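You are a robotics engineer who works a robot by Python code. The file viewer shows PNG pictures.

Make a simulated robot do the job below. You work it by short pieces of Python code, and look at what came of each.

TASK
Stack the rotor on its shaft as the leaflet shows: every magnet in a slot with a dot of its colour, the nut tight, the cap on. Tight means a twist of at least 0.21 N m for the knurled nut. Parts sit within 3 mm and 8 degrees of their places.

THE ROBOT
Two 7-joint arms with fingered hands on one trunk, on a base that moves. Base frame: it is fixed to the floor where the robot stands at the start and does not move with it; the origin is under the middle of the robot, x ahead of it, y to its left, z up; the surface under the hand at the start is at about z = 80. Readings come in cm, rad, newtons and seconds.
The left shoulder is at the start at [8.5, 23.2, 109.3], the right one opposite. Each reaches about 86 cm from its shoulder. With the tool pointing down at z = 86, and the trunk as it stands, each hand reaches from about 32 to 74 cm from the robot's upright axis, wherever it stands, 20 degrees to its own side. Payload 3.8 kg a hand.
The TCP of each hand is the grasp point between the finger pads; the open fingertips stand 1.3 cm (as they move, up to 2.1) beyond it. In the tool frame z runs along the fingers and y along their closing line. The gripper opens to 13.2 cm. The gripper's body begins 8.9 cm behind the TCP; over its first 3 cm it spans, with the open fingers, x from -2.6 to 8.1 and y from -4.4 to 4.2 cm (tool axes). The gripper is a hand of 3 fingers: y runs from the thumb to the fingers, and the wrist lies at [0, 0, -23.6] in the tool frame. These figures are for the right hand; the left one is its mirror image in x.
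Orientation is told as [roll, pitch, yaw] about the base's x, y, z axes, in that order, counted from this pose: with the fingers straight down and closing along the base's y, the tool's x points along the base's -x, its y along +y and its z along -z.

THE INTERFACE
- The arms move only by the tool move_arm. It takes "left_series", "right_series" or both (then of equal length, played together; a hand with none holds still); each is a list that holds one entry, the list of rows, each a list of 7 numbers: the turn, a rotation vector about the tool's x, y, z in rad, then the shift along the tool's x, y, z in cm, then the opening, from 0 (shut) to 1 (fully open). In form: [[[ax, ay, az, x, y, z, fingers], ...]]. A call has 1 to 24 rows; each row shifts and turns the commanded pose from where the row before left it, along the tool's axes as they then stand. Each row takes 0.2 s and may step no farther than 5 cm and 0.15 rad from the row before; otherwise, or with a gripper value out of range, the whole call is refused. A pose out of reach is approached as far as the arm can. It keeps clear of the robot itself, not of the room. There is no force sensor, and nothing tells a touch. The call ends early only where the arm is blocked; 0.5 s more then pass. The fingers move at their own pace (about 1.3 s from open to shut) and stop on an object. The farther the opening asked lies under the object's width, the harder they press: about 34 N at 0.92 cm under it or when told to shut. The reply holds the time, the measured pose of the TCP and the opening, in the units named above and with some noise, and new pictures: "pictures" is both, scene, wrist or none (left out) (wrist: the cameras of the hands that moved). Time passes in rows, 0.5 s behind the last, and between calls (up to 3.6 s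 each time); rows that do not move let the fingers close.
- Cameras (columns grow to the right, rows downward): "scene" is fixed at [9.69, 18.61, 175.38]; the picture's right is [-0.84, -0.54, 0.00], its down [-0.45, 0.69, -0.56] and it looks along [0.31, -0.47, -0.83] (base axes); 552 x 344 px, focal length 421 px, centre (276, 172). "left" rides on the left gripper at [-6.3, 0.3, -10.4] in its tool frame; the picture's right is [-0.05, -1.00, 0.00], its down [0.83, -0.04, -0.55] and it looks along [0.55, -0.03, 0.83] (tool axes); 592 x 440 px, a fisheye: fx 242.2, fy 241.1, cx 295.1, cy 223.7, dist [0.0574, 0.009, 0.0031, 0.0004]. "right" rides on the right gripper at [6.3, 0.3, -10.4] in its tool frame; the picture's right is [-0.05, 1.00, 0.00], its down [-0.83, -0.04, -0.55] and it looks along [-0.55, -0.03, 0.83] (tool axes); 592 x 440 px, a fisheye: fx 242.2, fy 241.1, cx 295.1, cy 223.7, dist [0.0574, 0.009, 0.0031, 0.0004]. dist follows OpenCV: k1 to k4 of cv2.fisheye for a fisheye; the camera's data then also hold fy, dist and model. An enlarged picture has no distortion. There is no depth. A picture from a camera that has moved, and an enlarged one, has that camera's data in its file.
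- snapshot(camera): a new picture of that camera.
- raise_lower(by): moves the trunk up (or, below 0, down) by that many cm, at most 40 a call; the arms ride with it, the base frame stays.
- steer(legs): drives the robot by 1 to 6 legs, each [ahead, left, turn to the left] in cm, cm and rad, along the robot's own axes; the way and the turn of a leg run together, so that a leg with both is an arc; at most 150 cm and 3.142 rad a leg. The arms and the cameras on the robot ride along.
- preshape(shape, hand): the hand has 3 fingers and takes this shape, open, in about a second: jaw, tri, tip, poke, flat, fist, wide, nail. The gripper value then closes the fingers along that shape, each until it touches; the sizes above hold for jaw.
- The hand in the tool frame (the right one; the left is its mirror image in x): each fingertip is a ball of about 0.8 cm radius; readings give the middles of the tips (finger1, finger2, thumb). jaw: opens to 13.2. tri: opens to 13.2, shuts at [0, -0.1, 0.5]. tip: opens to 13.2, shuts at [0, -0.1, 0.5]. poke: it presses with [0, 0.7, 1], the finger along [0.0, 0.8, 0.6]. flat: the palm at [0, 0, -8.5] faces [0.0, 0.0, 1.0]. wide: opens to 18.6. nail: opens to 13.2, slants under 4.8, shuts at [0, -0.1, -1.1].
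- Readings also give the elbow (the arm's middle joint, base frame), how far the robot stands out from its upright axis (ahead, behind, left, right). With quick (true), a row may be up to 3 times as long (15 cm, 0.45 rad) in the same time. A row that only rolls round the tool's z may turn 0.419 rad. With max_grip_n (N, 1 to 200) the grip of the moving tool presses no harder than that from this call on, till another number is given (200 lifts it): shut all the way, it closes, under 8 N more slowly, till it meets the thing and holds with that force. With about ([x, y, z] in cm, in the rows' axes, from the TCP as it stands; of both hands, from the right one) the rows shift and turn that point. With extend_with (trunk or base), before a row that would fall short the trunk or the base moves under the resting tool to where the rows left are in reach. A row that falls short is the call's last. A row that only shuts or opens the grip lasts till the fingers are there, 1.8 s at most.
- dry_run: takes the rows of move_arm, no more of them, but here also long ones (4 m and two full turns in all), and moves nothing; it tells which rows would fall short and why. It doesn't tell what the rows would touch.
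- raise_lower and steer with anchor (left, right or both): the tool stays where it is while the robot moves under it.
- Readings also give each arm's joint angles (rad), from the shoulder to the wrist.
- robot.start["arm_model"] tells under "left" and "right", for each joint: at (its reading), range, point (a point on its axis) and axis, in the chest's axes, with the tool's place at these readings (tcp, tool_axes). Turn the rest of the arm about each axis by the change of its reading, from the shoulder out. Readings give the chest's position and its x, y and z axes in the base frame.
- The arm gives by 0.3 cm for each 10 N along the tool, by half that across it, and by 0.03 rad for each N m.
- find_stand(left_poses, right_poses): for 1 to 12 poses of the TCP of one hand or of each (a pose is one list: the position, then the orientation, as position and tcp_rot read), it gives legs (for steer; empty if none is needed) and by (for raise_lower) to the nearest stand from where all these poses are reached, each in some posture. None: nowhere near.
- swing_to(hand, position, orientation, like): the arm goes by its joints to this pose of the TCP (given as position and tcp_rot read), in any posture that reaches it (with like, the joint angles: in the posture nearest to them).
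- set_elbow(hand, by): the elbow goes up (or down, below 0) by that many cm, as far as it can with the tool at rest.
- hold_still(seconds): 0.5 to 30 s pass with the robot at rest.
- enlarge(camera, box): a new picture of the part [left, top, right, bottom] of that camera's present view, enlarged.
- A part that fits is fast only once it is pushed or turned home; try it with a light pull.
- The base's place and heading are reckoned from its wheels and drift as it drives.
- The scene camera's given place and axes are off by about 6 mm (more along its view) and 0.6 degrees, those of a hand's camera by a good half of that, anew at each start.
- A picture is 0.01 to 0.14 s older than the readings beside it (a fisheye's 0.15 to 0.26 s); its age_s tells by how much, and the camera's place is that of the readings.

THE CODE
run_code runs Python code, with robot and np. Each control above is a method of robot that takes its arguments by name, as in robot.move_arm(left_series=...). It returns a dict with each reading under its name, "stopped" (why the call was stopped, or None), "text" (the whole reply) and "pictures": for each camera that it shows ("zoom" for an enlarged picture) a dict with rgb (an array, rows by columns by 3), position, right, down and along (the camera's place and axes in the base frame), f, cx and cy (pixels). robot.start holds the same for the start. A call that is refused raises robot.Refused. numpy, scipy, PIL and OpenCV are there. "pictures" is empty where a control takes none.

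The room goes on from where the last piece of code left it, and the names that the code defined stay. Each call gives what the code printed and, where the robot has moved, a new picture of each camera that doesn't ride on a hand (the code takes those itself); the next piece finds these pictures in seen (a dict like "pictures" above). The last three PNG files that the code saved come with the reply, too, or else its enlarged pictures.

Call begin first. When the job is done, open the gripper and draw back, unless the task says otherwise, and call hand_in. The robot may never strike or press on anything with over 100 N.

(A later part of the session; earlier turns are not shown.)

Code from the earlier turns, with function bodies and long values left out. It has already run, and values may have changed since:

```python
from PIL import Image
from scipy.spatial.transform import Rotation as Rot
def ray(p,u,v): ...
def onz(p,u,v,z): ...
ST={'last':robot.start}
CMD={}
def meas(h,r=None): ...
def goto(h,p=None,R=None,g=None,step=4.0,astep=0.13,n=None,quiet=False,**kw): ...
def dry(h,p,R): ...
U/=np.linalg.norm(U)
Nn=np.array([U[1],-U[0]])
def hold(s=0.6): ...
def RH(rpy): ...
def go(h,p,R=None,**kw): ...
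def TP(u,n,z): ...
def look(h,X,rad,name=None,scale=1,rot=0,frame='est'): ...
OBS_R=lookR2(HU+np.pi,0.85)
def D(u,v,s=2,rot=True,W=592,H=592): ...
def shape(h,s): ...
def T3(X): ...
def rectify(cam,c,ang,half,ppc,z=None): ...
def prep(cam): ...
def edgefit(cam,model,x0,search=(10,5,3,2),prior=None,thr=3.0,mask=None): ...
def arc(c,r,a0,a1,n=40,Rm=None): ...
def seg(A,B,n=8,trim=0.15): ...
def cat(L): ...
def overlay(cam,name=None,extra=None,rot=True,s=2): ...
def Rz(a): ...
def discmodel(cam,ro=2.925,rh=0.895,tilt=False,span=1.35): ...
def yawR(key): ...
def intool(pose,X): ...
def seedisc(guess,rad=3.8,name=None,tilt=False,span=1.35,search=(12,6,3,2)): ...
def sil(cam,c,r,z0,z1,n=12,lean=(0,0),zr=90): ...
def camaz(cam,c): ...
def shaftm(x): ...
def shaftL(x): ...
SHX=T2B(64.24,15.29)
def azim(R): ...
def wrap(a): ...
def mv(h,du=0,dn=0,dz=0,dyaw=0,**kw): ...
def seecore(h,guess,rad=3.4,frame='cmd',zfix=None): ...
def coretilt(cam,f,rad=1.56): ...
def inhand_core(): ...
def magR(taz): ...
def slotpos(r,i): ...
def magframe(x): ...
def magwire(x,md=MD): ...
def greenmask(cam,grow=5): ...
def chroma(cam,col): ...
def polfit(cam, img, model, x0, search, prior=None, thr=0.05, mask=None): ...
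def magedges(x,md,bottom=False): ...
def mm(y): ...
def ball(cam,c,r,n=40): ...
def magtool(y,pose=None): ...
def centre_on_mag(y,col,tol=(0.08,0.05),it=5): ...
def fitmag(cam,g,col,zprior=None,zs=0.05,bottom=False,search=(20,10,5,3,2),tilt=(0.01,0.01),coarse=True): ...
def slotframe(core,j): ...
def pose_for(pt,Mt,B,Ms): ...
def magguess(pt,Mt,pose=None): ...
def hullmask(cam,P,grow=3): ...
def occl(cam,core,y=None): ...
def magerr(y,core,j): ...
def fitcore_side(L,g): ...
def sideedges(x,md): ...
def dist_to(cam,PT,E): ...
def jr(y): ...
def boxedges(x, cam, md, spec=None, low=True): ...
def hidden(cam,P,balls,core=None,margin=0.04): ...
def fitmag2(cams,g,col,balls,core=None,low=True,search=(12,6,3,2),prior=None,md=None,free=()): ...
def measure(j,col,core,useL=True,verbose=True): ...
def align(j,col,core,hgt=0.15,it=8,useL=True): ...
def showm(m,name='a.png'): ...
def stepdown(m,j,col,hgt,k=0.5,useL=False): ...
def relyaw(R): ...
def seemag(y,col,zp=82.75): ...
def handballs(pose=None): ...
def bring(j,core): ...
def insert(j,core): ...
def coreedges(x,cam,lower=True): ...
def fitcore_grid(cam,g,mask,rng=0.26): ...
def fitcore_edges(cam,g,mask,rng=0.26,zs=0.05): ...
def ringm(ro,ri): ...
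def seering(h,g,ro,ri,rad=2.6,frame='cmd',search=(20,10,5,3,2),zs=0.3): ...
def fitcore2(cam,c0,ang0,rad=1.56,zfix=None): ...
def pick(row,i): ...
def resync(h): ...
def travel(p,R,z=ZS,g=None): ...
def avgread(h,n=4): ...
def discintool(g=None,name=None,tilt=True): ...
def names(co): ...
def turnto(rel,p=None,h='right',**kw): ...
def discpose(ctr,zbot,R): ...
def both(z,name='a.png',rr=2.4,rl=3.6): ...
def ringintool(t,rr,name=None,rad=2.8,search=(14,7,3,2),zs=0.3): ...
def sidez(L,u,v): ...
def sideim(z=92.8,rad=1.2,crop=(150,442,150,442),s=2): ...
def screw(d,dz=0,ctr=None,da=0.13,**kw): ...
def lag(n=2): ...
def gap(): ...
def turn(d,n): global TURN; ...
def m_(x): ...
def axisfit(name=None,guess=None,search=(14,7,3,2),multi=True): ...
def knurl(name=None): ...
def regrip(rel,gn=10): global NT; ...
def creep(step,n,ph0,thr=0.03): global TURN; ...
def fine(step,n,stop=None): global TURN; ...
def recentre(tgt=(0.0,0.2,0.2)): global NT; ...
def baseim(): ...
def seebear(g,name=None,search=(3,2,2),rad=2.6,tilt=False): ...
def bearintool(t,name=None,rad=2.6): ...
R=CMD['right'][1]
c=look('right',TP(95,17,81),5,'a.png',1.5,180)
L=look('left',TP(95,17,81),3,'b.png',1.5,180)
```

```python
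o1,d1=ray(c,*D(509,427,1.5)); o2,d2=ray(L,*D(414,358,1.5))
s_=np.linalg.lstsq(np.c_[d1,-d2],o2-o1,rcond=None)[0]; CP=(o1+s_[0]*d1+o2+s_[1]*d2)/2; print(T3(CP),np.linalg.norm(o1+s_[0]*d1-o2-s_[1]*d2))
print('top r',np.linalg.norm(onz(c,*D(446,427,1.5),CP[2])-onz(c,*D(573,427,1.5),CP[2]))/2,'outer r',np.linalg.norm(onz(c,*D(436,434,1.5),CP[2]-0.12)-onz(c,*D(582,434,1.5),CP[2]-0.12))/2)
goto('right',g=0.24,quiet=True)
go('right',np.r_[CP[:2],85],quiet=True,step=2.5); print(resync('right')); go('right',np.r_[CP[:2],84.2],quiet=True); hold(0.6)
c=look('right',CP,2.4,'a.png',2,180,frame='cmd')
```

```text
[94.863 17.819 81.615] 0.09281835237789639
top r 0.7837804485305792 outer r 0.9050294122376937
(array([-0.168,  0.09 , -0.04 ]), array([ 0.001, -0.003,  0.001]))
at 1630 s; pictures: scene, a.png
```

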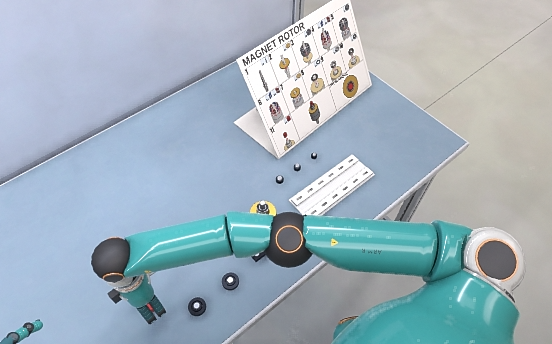

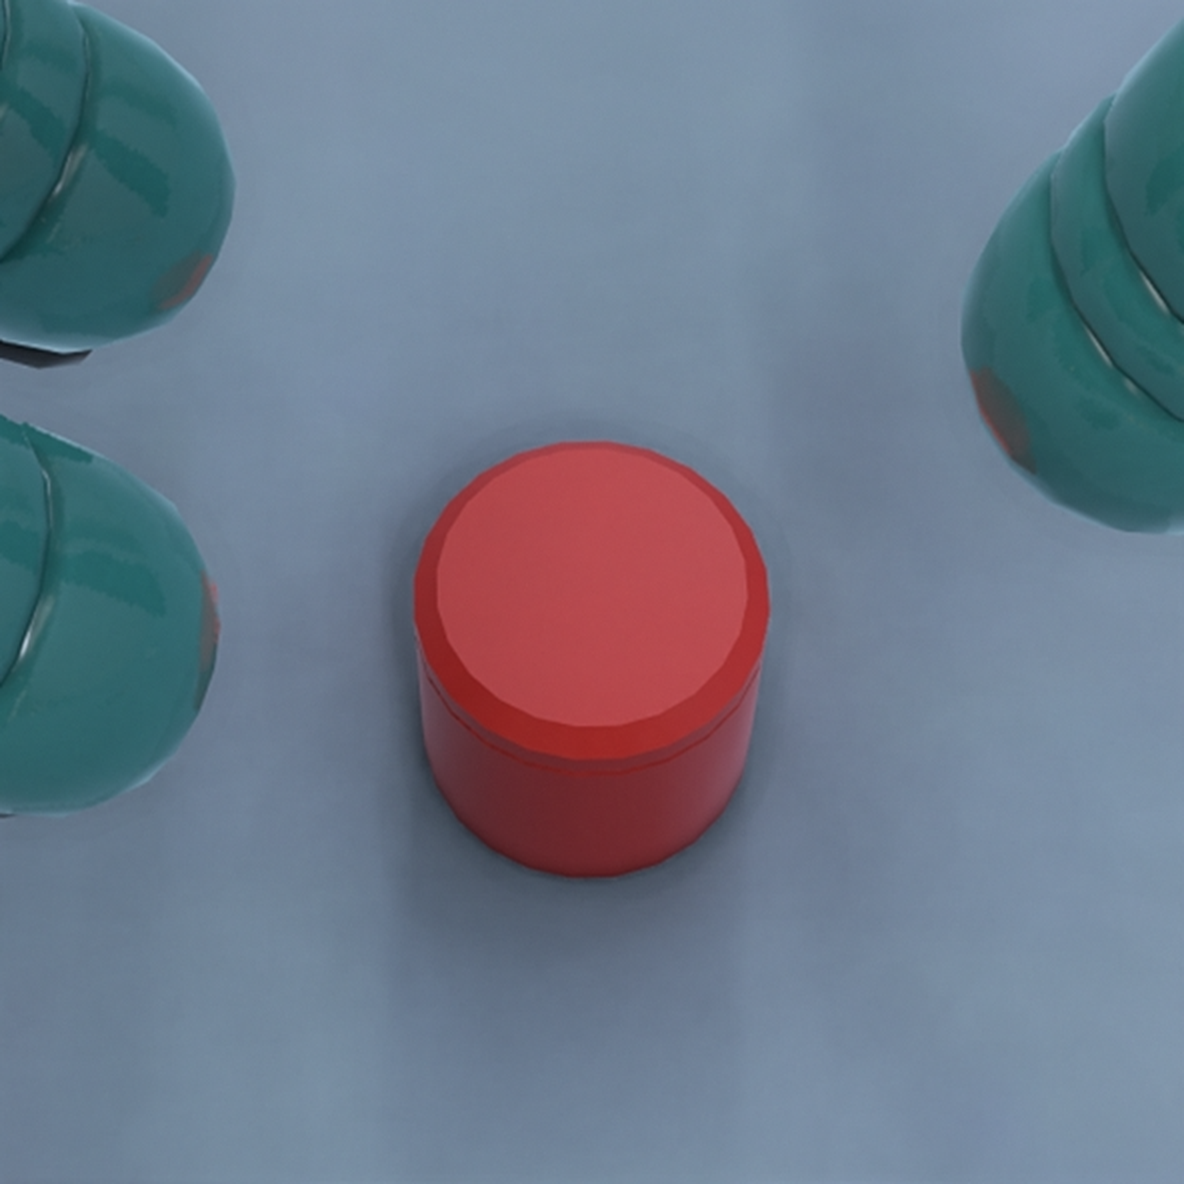

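```python
def seecap(g,name=None,tilt=False,H=1.7,freeH=False,search=(14,7,3,2),rad=2.4):
    c=look('right',np.array(g[:3])-[0,0,0.5],rad,frame='cmd'); al=np.array(g[:3])-c['position']; far=np.arctan2(al[1],al[0])
    def m(x):
        Rt=Rot.from_rotvec([x[3],x[4],0]).as_matrix(); ez=Rt[:,2]
        return cat([arc(x[:3],0.78,0,2*np.pi,48,Rt),arc(x[:3]-0.12*ez,0.9,far+1.0,far+2*np.pi-1.0,36,Rt),arc(x[:3]-x[5]*ez,0.9,far+np.pi-1.0,far+np.pi+1.0,24,Rt)])
    ts=0.2 if tilt else 0.001; hs=0.2 if freeH else 0.003
    f,inf=edgefit(c,m,np.r_[g[:3],0,0,H],search=search,mask=greenmask(c,3),prior=lambda x:[(x[2]-g[2])/0.2,x[3]/ts,x[4]/ts,(x[5]-H)/hs])
    if name: overlay(c,name)
    return f,inf,c
f,inf,c=seecap(onz(c,*D(592,585),81.6),freeH=True); print(T3(f[:3]),f[3:],inf); HC=f[5]; R=CMD['right'][1]
go('right',f[:3]-R@np.array([0,0.27,1.0]),step=0.8,quiet=True); hold(0.6)
f,inf,c=seecap(f,H=HC,freeH=True); print(T3(f[:3]),f[3:],inf,intool(CMD['right'],f[:3]))
go('right',f[:3]-R@np.array([0,0.27,-0.15]),step=0.4,quiet=True); hold(0.6)
f,inf,c=seecap(f,'a.png',H=HC,freeH=True); print(T3(f[:3]),f[3:],inf,intool(CMD['right'],f[:3]))
L=look('left',f[:3],1.5,'b.png',1.5,180)
```

```text
[94.863 17.836 81.624] [0.    0.    1.679] {'med': 0.22, 'inl': 107, 'n': 108}
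[94.822 17.804 81.693] [0.    0.    1.671] {'med': 0.24, 'inl': 99, 'n': 108} [0.04  0.302 0.93 ]
[94.763 17.836 81.587] [0.    0.    1.671] {'med': 0.26, 'inl': 97, 'n': 108} [ 0.059  0.238 -0.043]
at 1634 s; pictures: scene, a.png, b.png
```

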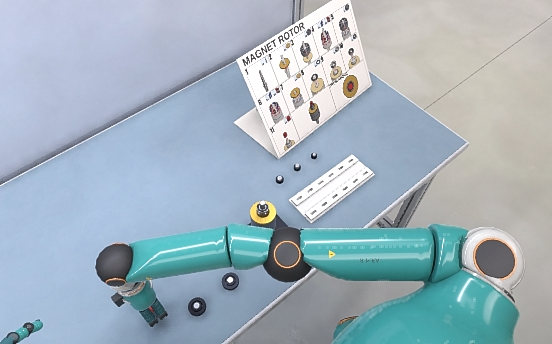

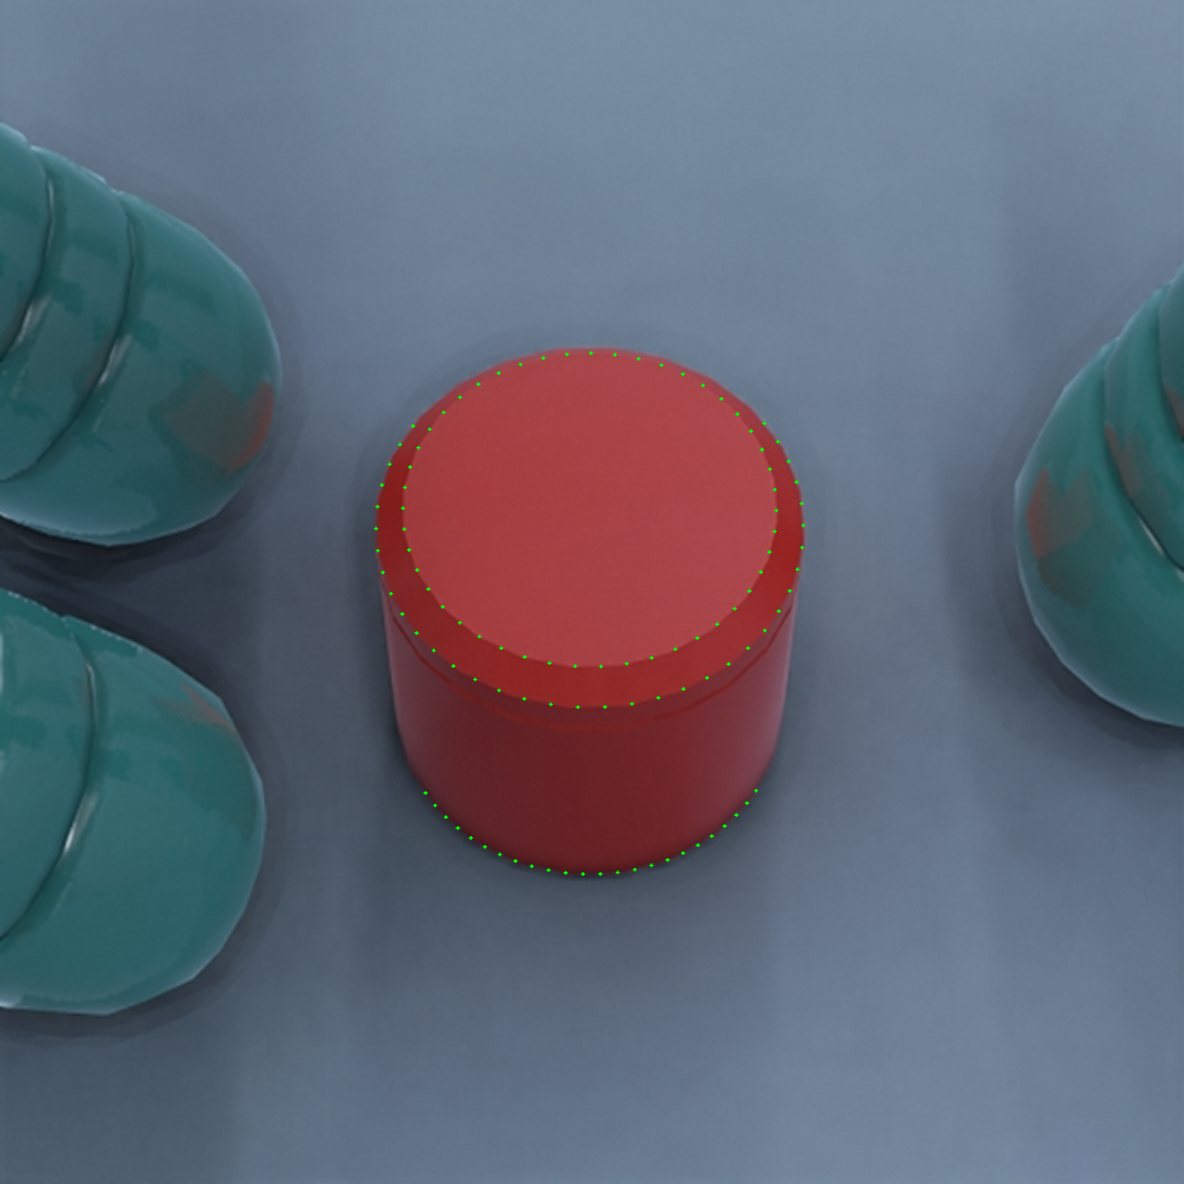

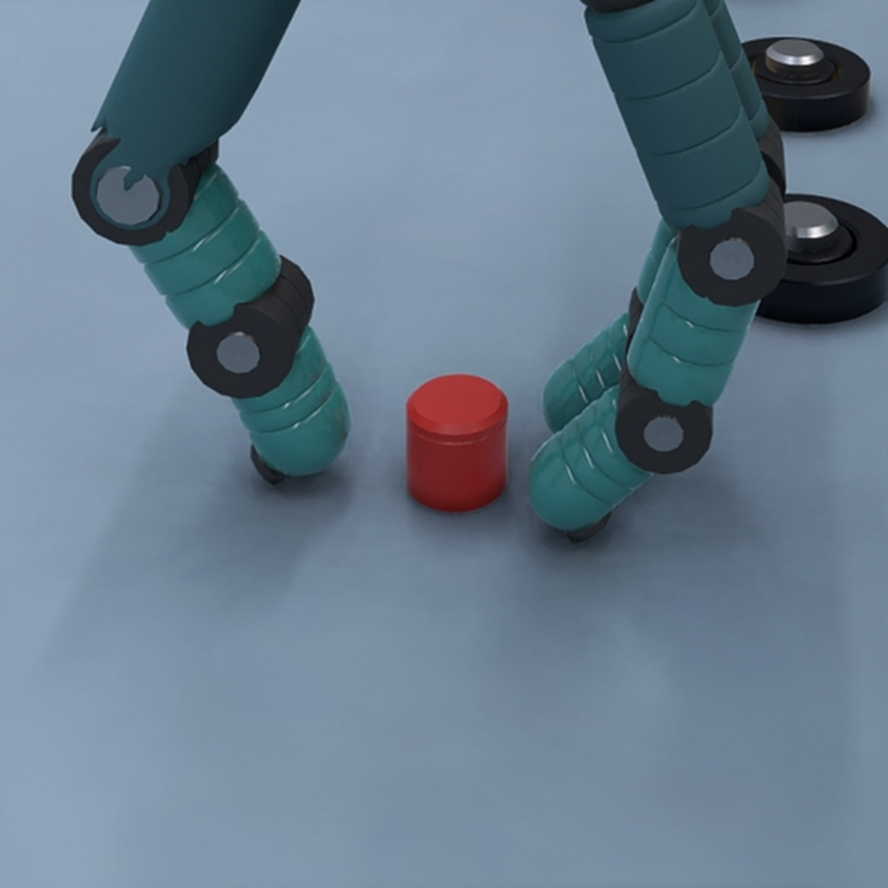

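```python
p,R=CMD['right']; goto('right',p+R@np.array([0.05,-0.03,0.08]),quiet=True)
goto('right',g=0.135,quiet=True,max_grip_n=5); hold(0.6)
goto('right',g=0.0,quiet=True,max_grip_n=5); r=hold(1.2); print(r['right_width'],r['right_fingertips'])
mv('right',dz=0.8,step=0.25); hold(0.6)
def capintool(t,name=None):
    p,R=CMD['right']; f,inf,c=seecap(p+R@t,name,tilt=True,H=1.672); return intool(CMD['right'],f[:3]),f[3:5],inf
CT,tl,inf=capintool(np.array([0,0.27,-0.12]),'a.png'); print(CT,tl,inf,ST['last']['right_width'],ST['last']['right_fingertips'])
L=look('left',f[:3],1.5,'b.png',1.5,180)
```

```text
1.0 [[1.27, 1.28, 0.55], [-1.21, 1.1, 0.52], [-0.03, -1.34, 0.36]]
[ 0.02   0.272 -0.182] [-0.002 -0.034] {'med': 0.25, 'inl': 81, 'n': 108} 1.0 [[1.27, 1.28, 0.55], [-1.21, 1.1, 0.52], [-0.03, -1.34, 0.36]]
at 1639 s; pictures: scene, a.png, b.png
```

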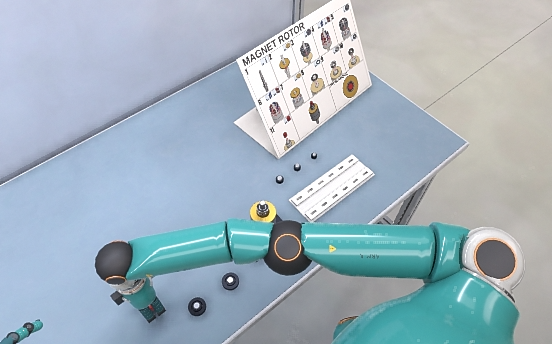

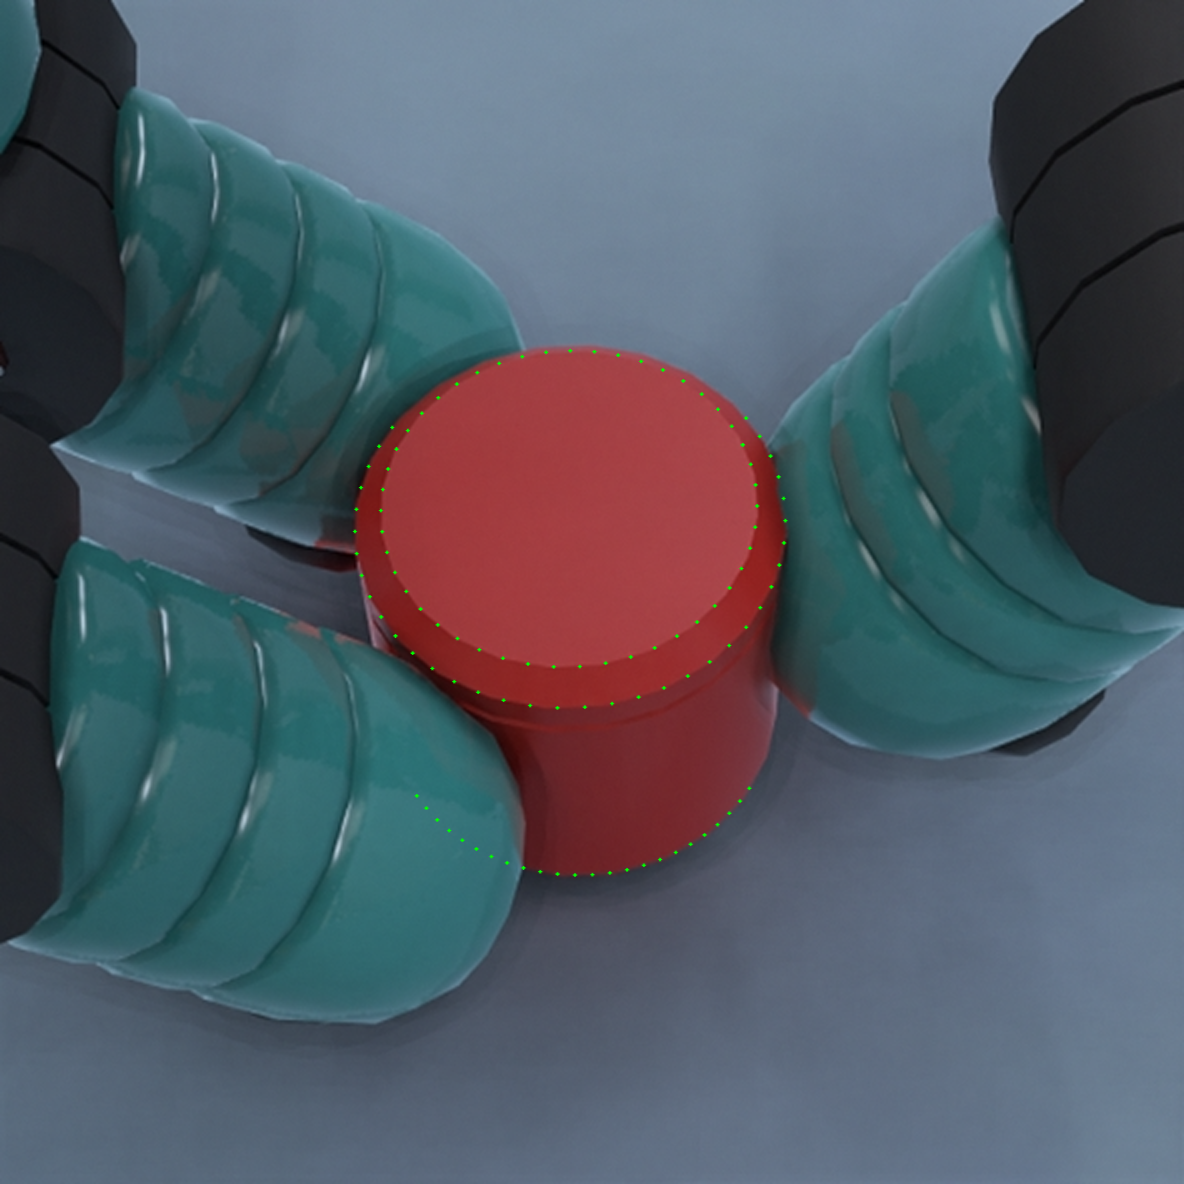

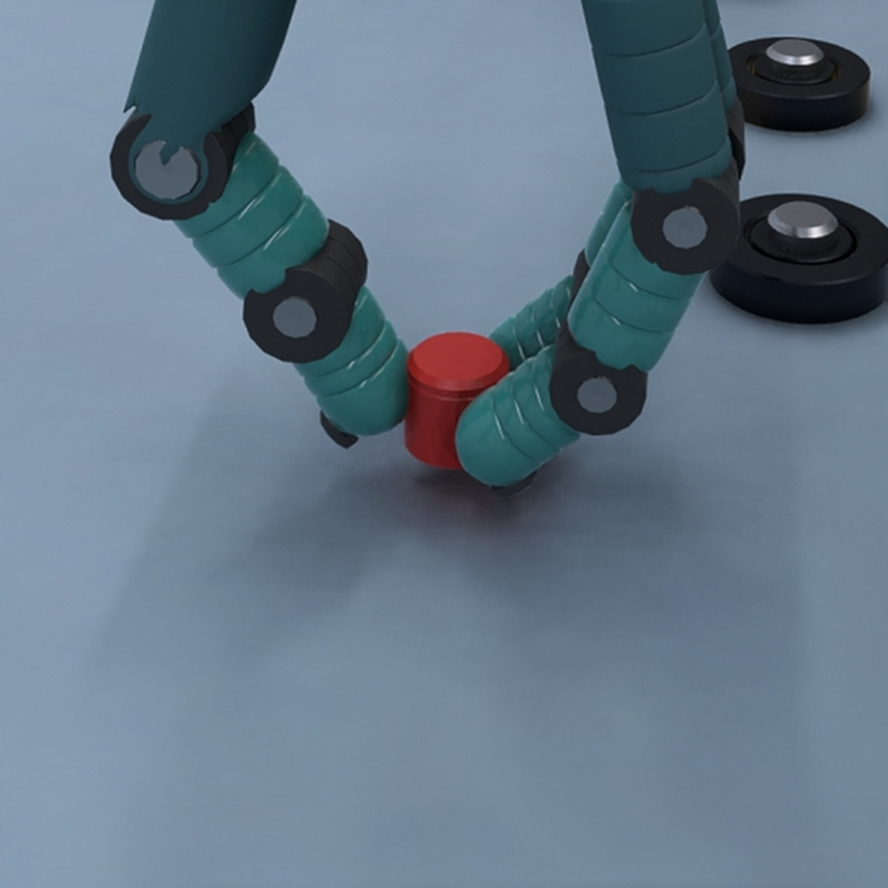

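```python
mv('right',dz=3,step=1.5); go('right',TP(82,17,88),step=2,quiet=True); go('right',TP(76,16.5,100),step=2,quiet=True)
hold(0.6); CT,tl,inf=capintool(CT); print(CT,tl,inf)
Rc=Rot.from_rotvec([-tl[0],-tl[1],0]).as_matrix()@CMD['right'][1]
go('right',np.r_[SHX,99.5]-Rc@CT,Rc,step=1.5,quiet=True); print(resync('right'))
go('left',TP(84,15.3,92.5),OBS_R,quiet=True)
go('right',np.r_[SHX,98.25]-Rc@CT,Rc,step=0.6); hold(0.6)
t,tl,inf=capintool(CT); print(t,tl,inf)
c,L=both(96.0,rr=2.6,rl=1.8)
```

```text
[-0.016  0.205 -0.151] [-0.034  0.012] {'med': 0.24, 'inl': 78, 'n': 108}
(array([ 0.075,  0.238, -0.158]), array([-0.002,  0.   ,  0.002]))
right t 1650.5 pos [37.95, -20.9, 98.12] rot [-0.002, -0.041, 1.269] w 0.7 stop None
   err [-0.035 -0.262  0.022] [ 0.005 -0.002  0.002]
[-0.001  0.215 -0.136] [ 0.011 -0.011] {'med': 0.25, 'inl': 79, 'n': 108}
at 1651 s; pictures: scene, a.png
```

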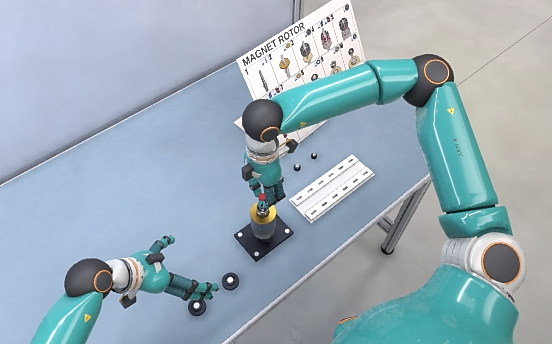

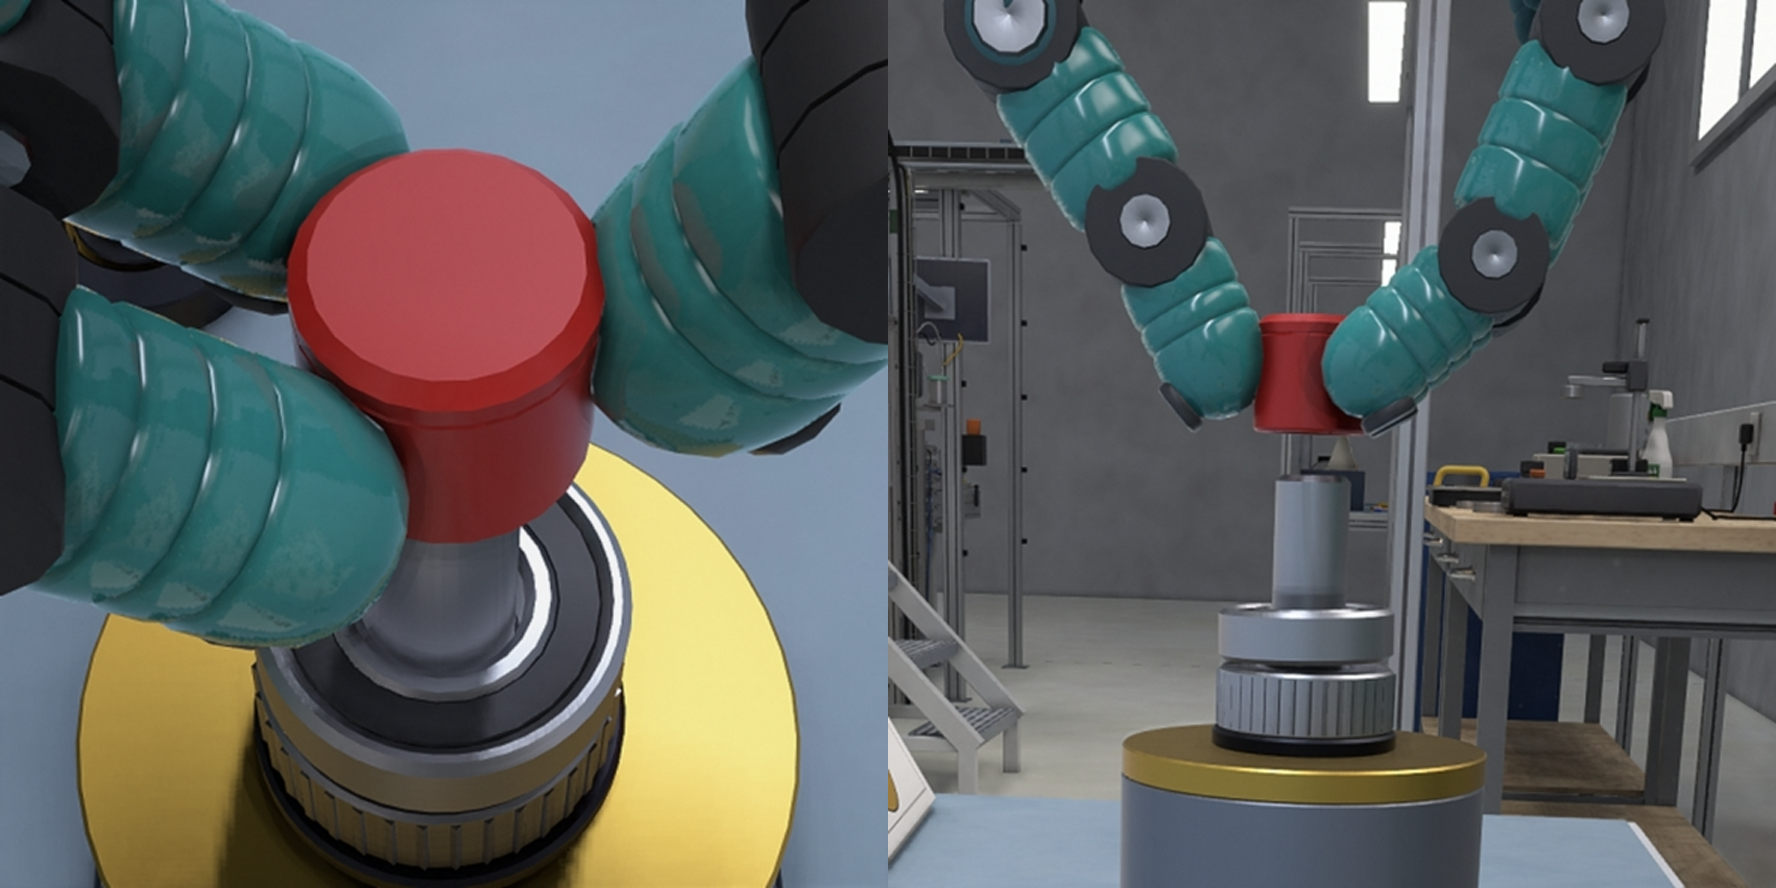

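```python
CT=np.array([-0.005,0.212,-0.14]); p,R=CMD['right']; Cc=p+R@CT
zc=sidez(L,1262,316)[1]; zcb=sidez(L,1256,428)[1]; zt=sidez(L,1280,476)[1]; zb=sidez(L,1222,609)[1]; zd=sidez(L,1124,742)[1]; print(zc,zcb,zt,zb,zd)
X0=onz(c,*D(441,595,1.5),Cc[2]-(zc-zb)); al=X0-c['position']; far=np.arctan2(al[1],al[0])
def m_(x): return cat([arc(x[:3],r_,far+2.3,far+2*np.pi-1.0,40) for r_ in (1.32,1.26)]+[arc(x[:3]-[0,0,zb-zd],2.925,far+1.15,far+2.0,20),arc(x[:3]-[0,0,zb-zd],2.925,far-2.0,far-0.7,25)])
for zs in (0.01,0.3):
    f,inf=edgefit(c,m_,X0,search=(6,3,2),mask=greenmask(c,3),prior=lambda x:[(x[2]-X0[2])/zs]); d=f-Cc; print(inf,d[:2]@U,d[:2]@Nn,d[2])
overlay(c,'a.png'); print('by readings',(np.r_[SHX,0]-(meas('right')[0]+meas('right')[1]@CT))[:2]@np.c_[U,Nn])
```

```text
98.18623093330866 96.54774411059687 95.84190616052962 93.7851404037576 91.6295197476575
{'med': 0.44, 'inl': 84, 'n': 125} 0.1546585522799291 -0.02125722171988249 -4.403920461610511
{'med': 0.29, 'inl': 83, 'n': 125} 0.19968614871842627 -0.009974723123541796 -4.516367698879591
by readings [ 0.281 -0.041]
at 1651 s; pictures: a.png
```

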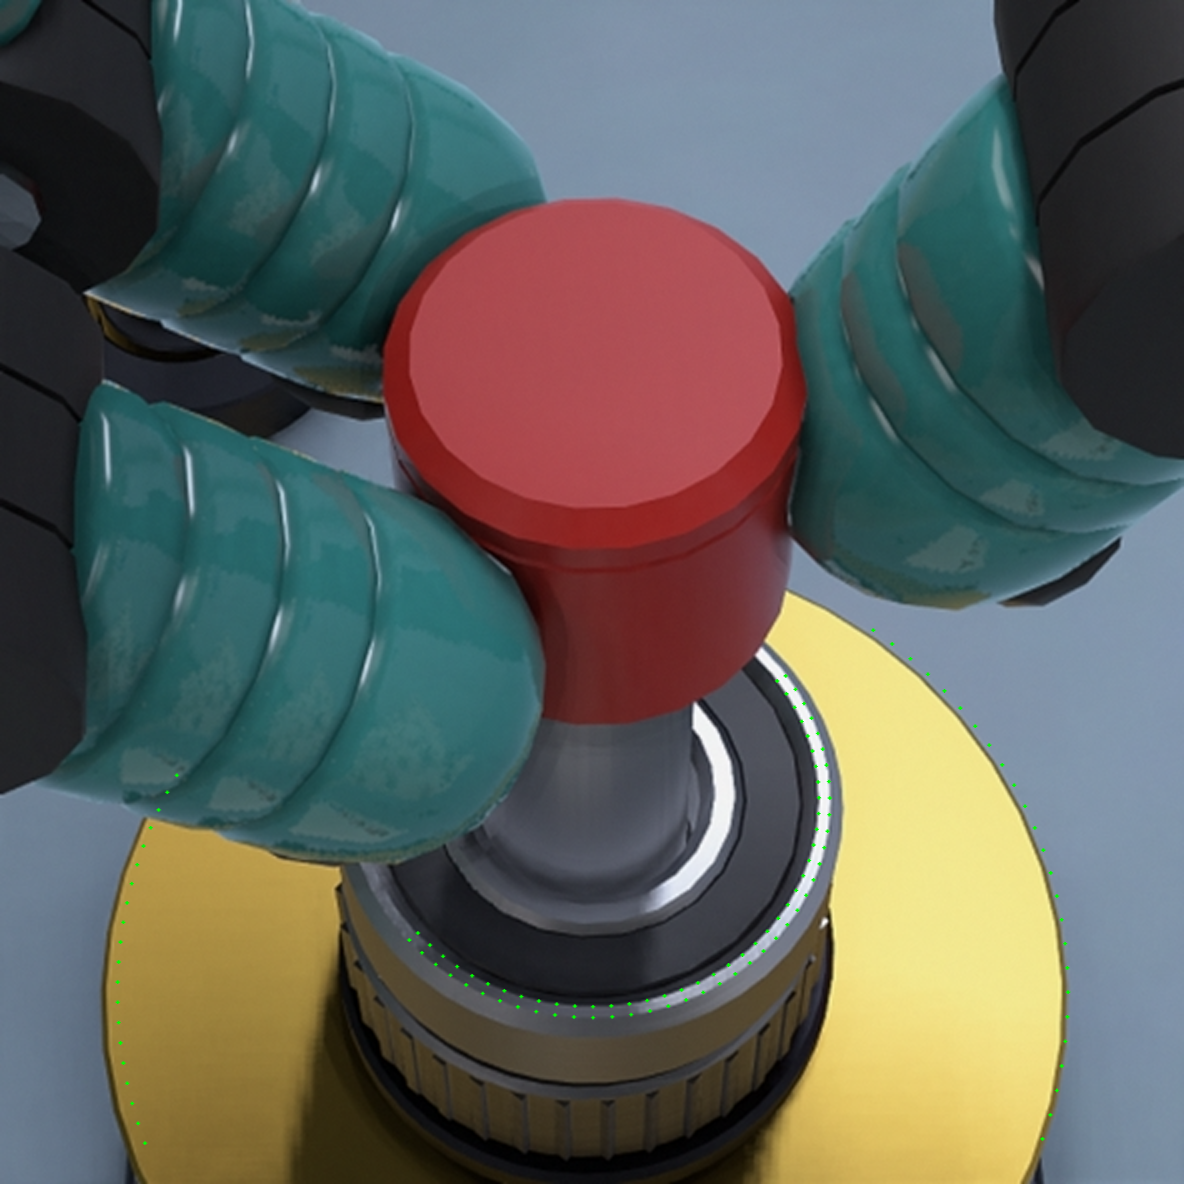

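```python
mv('right',du=0.17,dn=-0.01,dz=-0.4,step=0.2); hold(0.6)
th=-0.6; pl=np.r_[SHX,0]+Rz(th)@(TP(84,15.3,0)-np.r_[SHX,0])+[0,0,90.5]
print(T3(pl)); print(dry('left',pl,Rz(th)@OBS_R)); 
th=0.6; pl2=np.r_[SHX,0]+Rz(th)@(TP(84,15.3,0)-np.r_[SHX,0])+[0,0,90.5]
print(T3(pl2)); print(dry('left',pl2,Rz(th)@OBS_R))
Image.fromarray(sideim(95.8,s=3)[1]).save('b.png'); print(capintool(CT))
```

```text
[80.543 26.456 90.5  ]
every row is in reach
left fingertips at the last pose, as now bent (base frame): [[49.4, -2.1, 89.2], [47.9, -3.2, 90.7], [57.9, -14.3, 90.0]]
[80.554  4.141 90.5  ]
left hand would fall short: row 8, 9, 10 (row 8: joint 4 at its end (1 is at the shoulder); short by 1.2 cm and 0.052 rad; the last pose is in reach with the trunk moved by 5.0 cm; with extend_with the robot looks for a place from which the rows are in reach)
left fingertips at the last pose, as now bent (base frame): [[24.9, -3.1, 89.1], [25.4, -4.9, 90.7], [39.4, 0.4, 90.0]]
(array([ 0.001,  0.216, -0.142]), array([ 0.012, -0.012]), {'med': 0.28, 'inl': 79, 'n': 108})
at 1653 s; pictures: scene, b.png
```

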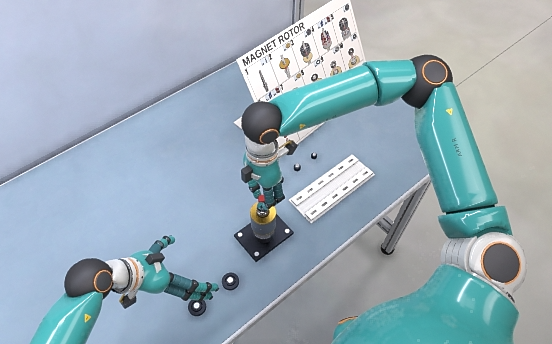

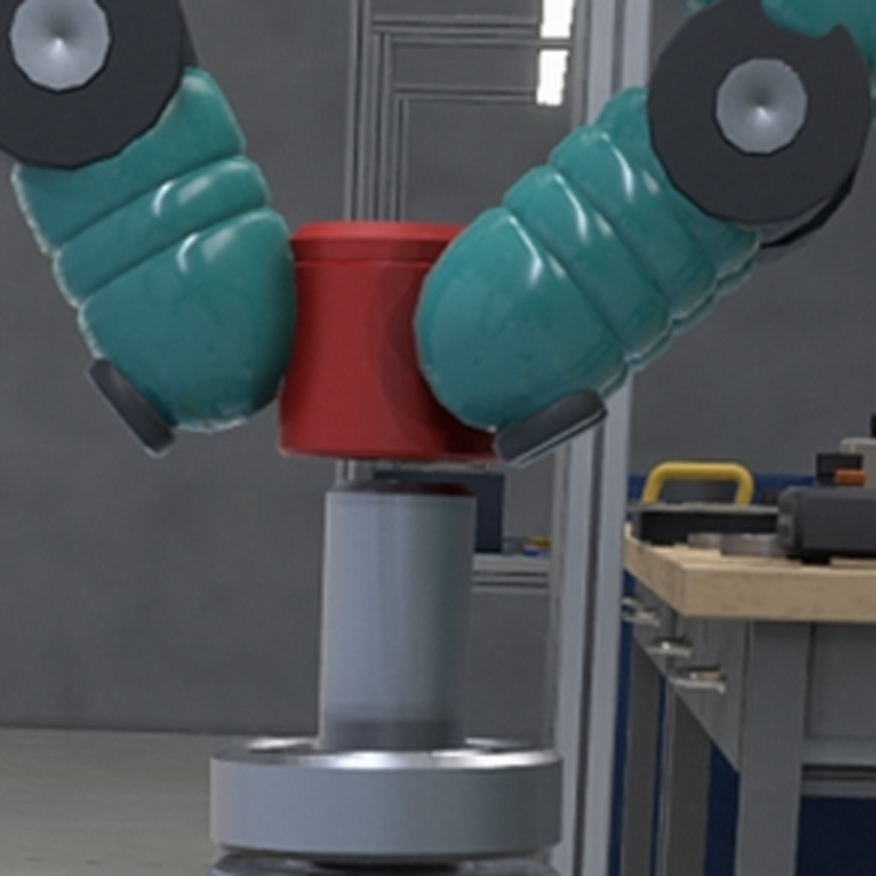

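```python
mv('right',dn=-0.07); hold(0.6); s1=sideim(95.8,s=3)[1]
for th in (-0.4,-0.8):
    go('left',np.r_[SHX,0]+Rz(th)@(TP(84,15.3,0)-np.r_[SHX,0])+[0,0,91],Rz(th)@OBS_R,quiet=True)
hold(0.6); L,s2=sideim(95.8,s=3); Image.fromarray(np.hstack([s1,s2])).save('b.png'); print(T3(L['position']))
```

```text
Traceback (most recent call last):
  File "code189", line 3, in <module>
    go('left',np.r_[SHX,0]+Rz(th)@(TP(84,15.3,0)-np.r_[SHX,0])+[0,0,91],Rz(th)@OBS_R,quiet=True)
    ~~^^^^^^^^^^^^^^^^^^^^^^^^^^^^^^^^^^^^^^^^^^^^^^^^^^^^^^^^^^^^^^^^^^^^^^^^^^^^^^^^^^^^^^^^^^
  File "code35", line 5, in go
    if not t.startswith('every row'): raise RuntimeError(t)
                                      ^^^^^^^^^^^^^^^^^^^^^
RuntimeError: left hand would fall short: row 9, 10 (row 9: the arm is stretched; short by 0.8 cm and 0.035 rad; no clear posture reaches the last pose from here; it does with the base 10.0 cm ahead and 0.0 to the left; it does with the tool turned by [-0.349, -0.175, 0.349] rad about the base axes; with extend_with the robot looks for a place from which the rows are in reach)
left fingertips at the last pose, as now bent (base frame): [[52.8, -4.7, 89.7], [51.1, -5.5, 91.2], [58.7, -18.4, 90.5]]
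at 1655 s; pictures: scene, 2940_zoom.png
```

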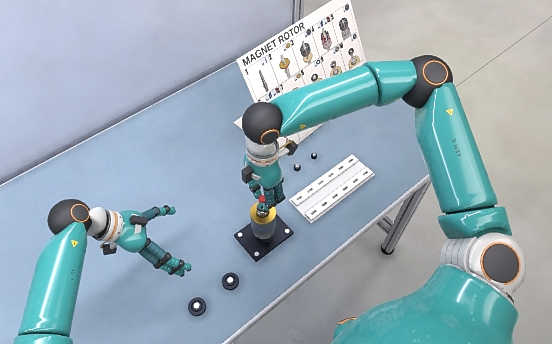

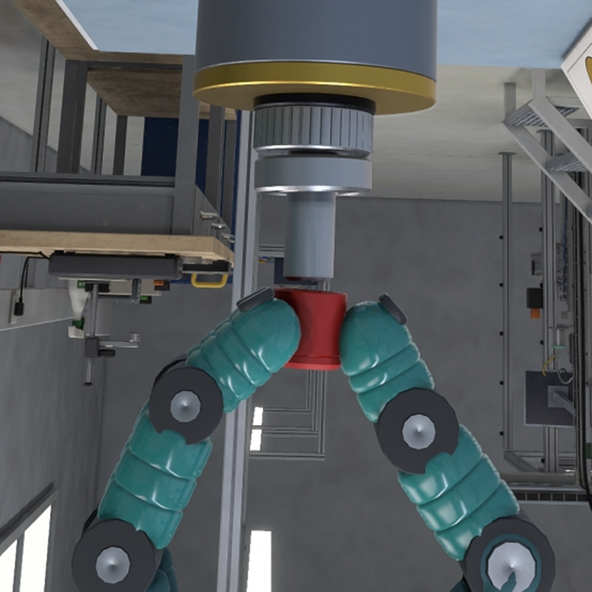

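```python
th=-0.62; go('left',np.r_[SHX,0]+Rz(th)@(TP(84,15.3,0)-np.r_[SHX,0])+[0,0,90.5],Rz(th)@OBS_R,quiet=True)
hold(0.6); L,s2=sideim(95.8,s=3); Image.fromarray(np.hstack([s1,s2])).save('b.png'); print(T3(L['position']))
```

```text
[90.2   33.363 94.056]
at 1657 s; pictures: scene, b.png
```

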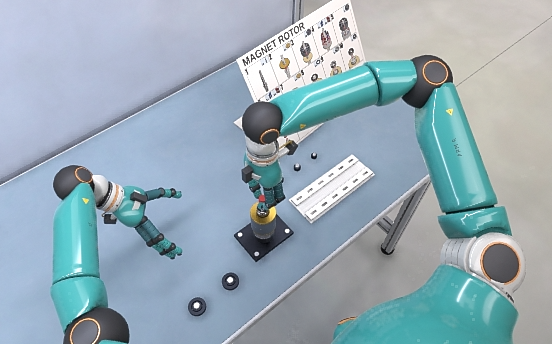

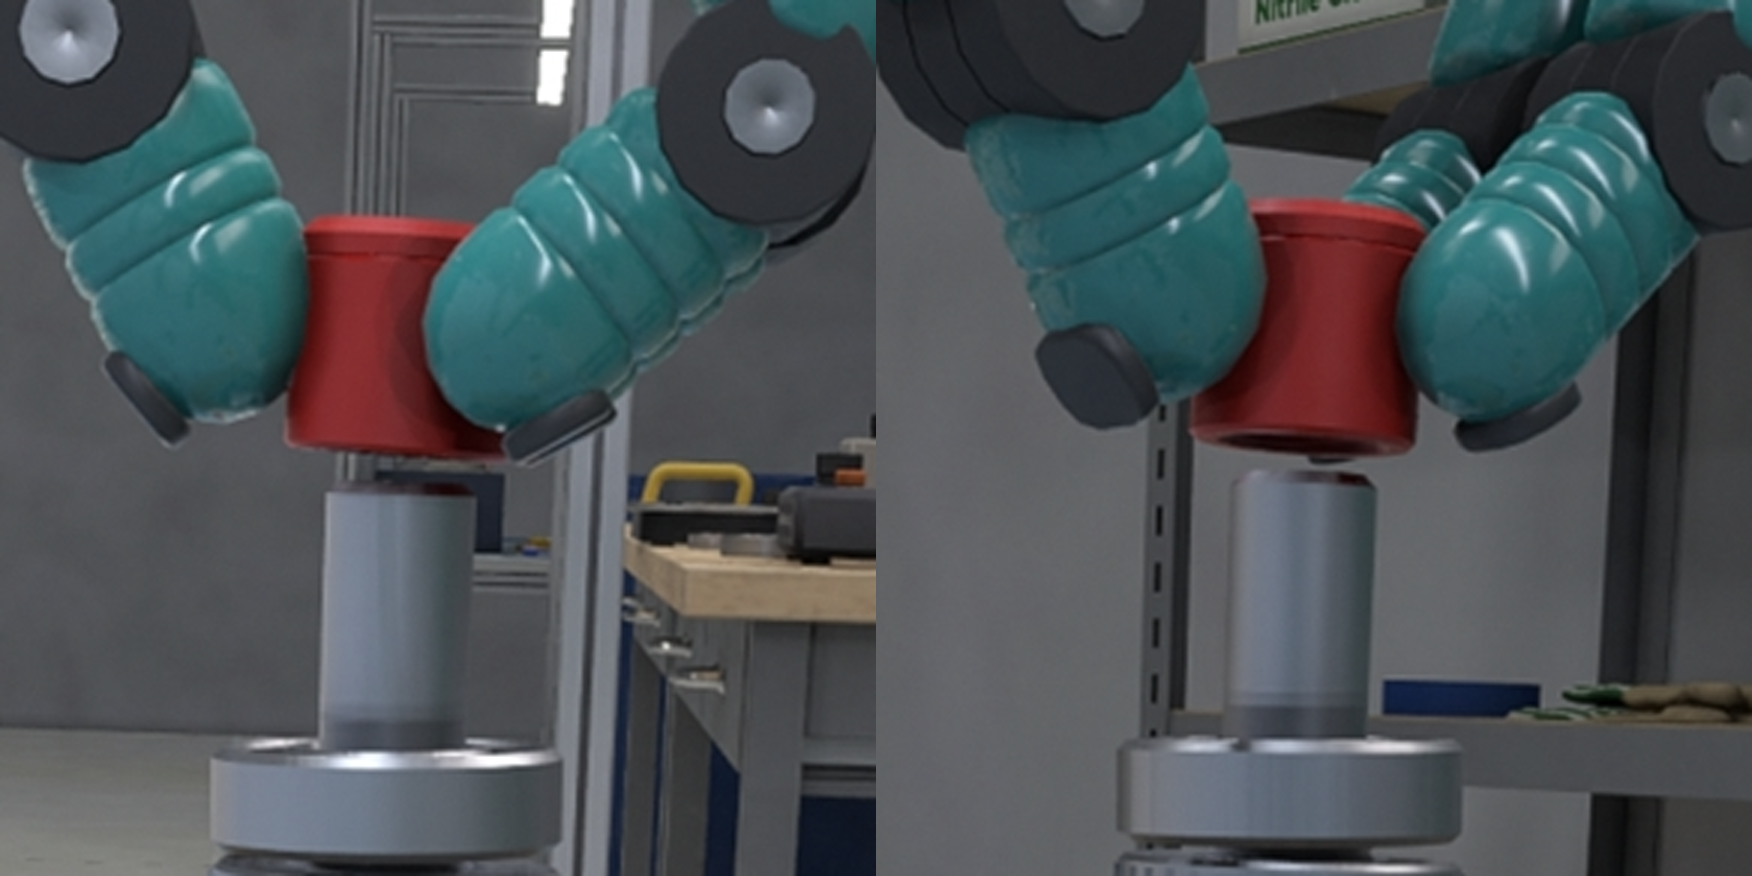

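```python
ims=[]
for k in range(3):
    mv('right',dz=-0.3,step=0.1); hold(0.6); ims.append(sideim(95.5)[1]); print(round(CMD['right'][0][2],2),lag(1),capintool(CT),ST['last']['right_fingertips'])
Image.fromarray(np.hstack(ims[-3:])).save('b.png')
```

```text
97.4 [ 0.001 -0.068 -0.088  0.002 -0.002  0.001] (array([-0.001,  0.263, -0.156]), array([-0.001, -0.048]), {'med': 0.21, 'inl': 78, 'n': 108}) [[1.27, 1.28, 0.55], [-1.2, 1.07, 0.63], [0.05, -1.29, 0.41]]
97.1 [-0.039 -0.078 -0.138  0.002 -0.002  0.001] (array([ 0.028,  0.192, -0.175]), array([ 0.045, -0.012]), {'med': 0.25, 'inl': 80, 'n': 108}) [[1.27, 1.28, 0.55], [-1.21, 1.16, 0.53], [0.04, -1.43, 0.42]]
96.8 [-0.029 -0.088 -0.088  0.002 -0.002  0.001] (array([ 0.028,  0.27 , -0.156]), array([ 0.027, -0.063]), {'med': 0.26, 'inl': 80, 'n': 108}) [[1.27, 1.28, 0.55], [-1.28, 1.19, 0.55], [0.04, -1.43, 0.42]]
at 1663 s; pictures: scene, b.png
```

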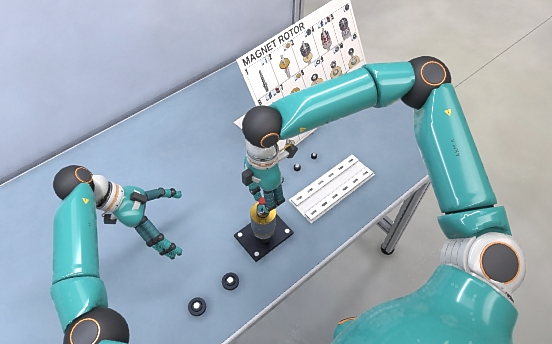

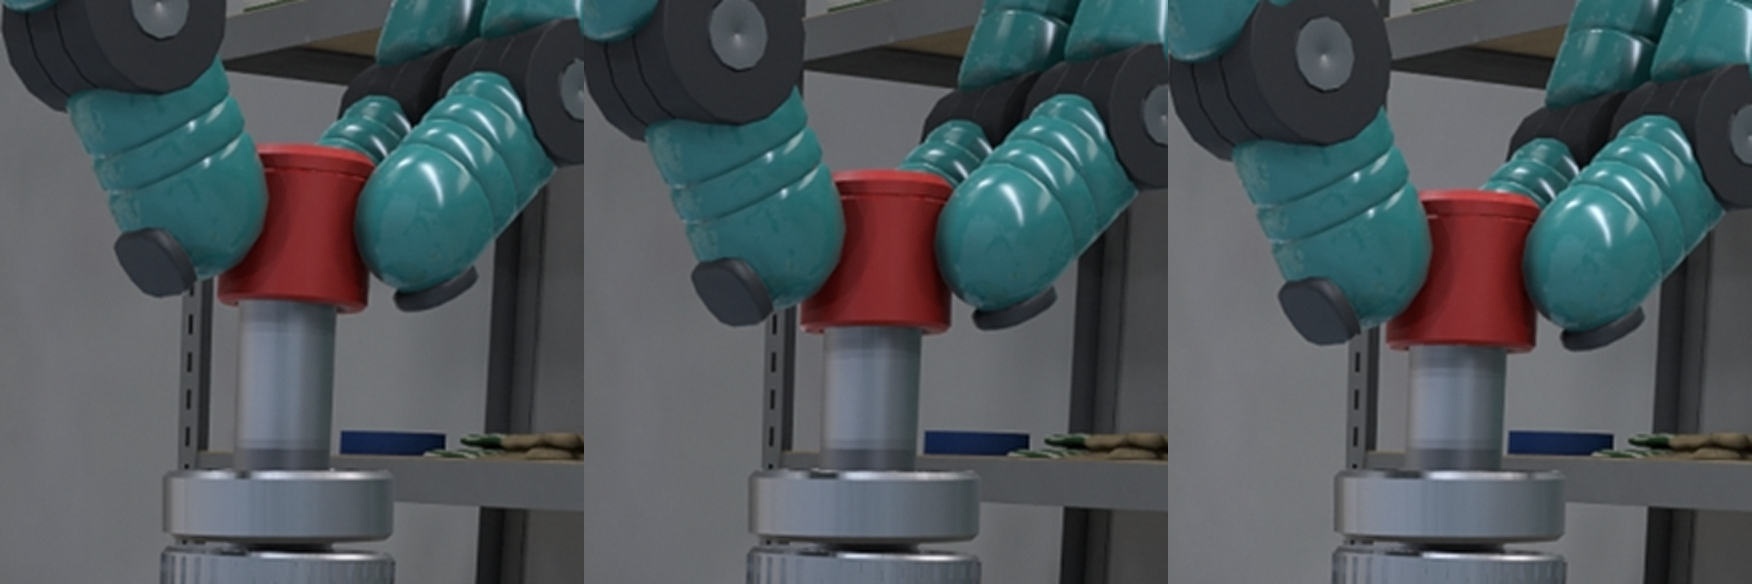

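```python
ims=[]
for k in range(4):
    mv('right',dz=-0.22,step=0.11); hold(0.6); ims.append(sideim(95.2)[1]); t=capintool(CT); print(round(CMD['right'][0][2],2),lag(1),t,ST['last']['right_fingertips'])
Image.fromarray(np.vstack([np.hstack(ims[:2]),np.hstack(ims[2:])])).save('b.png')
```

```text
96.58 [ 0.011 -0.118  0.172  0.002 -0.002  0.001] (array([ 0.02 ,  0.244, -0.183]), array([ 0.022, -0.043]), {'med': 0.22, 'inl': 80, 'n': 108}) [[1.27, 1.28, 0.55], [-1.18, 1.09, 0.44], [0.04, -1.43, 0.42]]
96.36 [-0.119  0.102 -0.018  0.002 -0.002  0.001] (array([ 0.011,  0.22 , -0.205]), array([ 0.008, -0.03 ]), {'med': 0.25, 'inl': 78, 'n': 108}) [[1.27, 1.28, 0.55], [-1.18, 1.09, 0.44], [0.04, -1.43, 0.42]]
96.14 [-0.059 -0.058  0.102  0.002 -0.002  0.001] (array([ 0.005,  0.216, -0.194]), array([ 0.009, -0.027]), {'med': 0.24, 'inl': 78, 'n': 108}) [[1.27, 1.28, 0.55], [-1.18, 1.09, 0.44], [0.04, -1.43, 0.42]]
95.92 [ 0.101  0.022  0.062  0.002 -0.002  0.001] (array([ 0.013,  0.238, -0.233]), array([ 0.006, -0.017]), {'med': 0.25, 'inl': 78, 'n': 108}) [[1.19, 1.25, 0.56], [-1.18, 1.09, 0.44], [0.05, -1.23, 0.41]]
at 1670 s; pictures: scene, b.png
```

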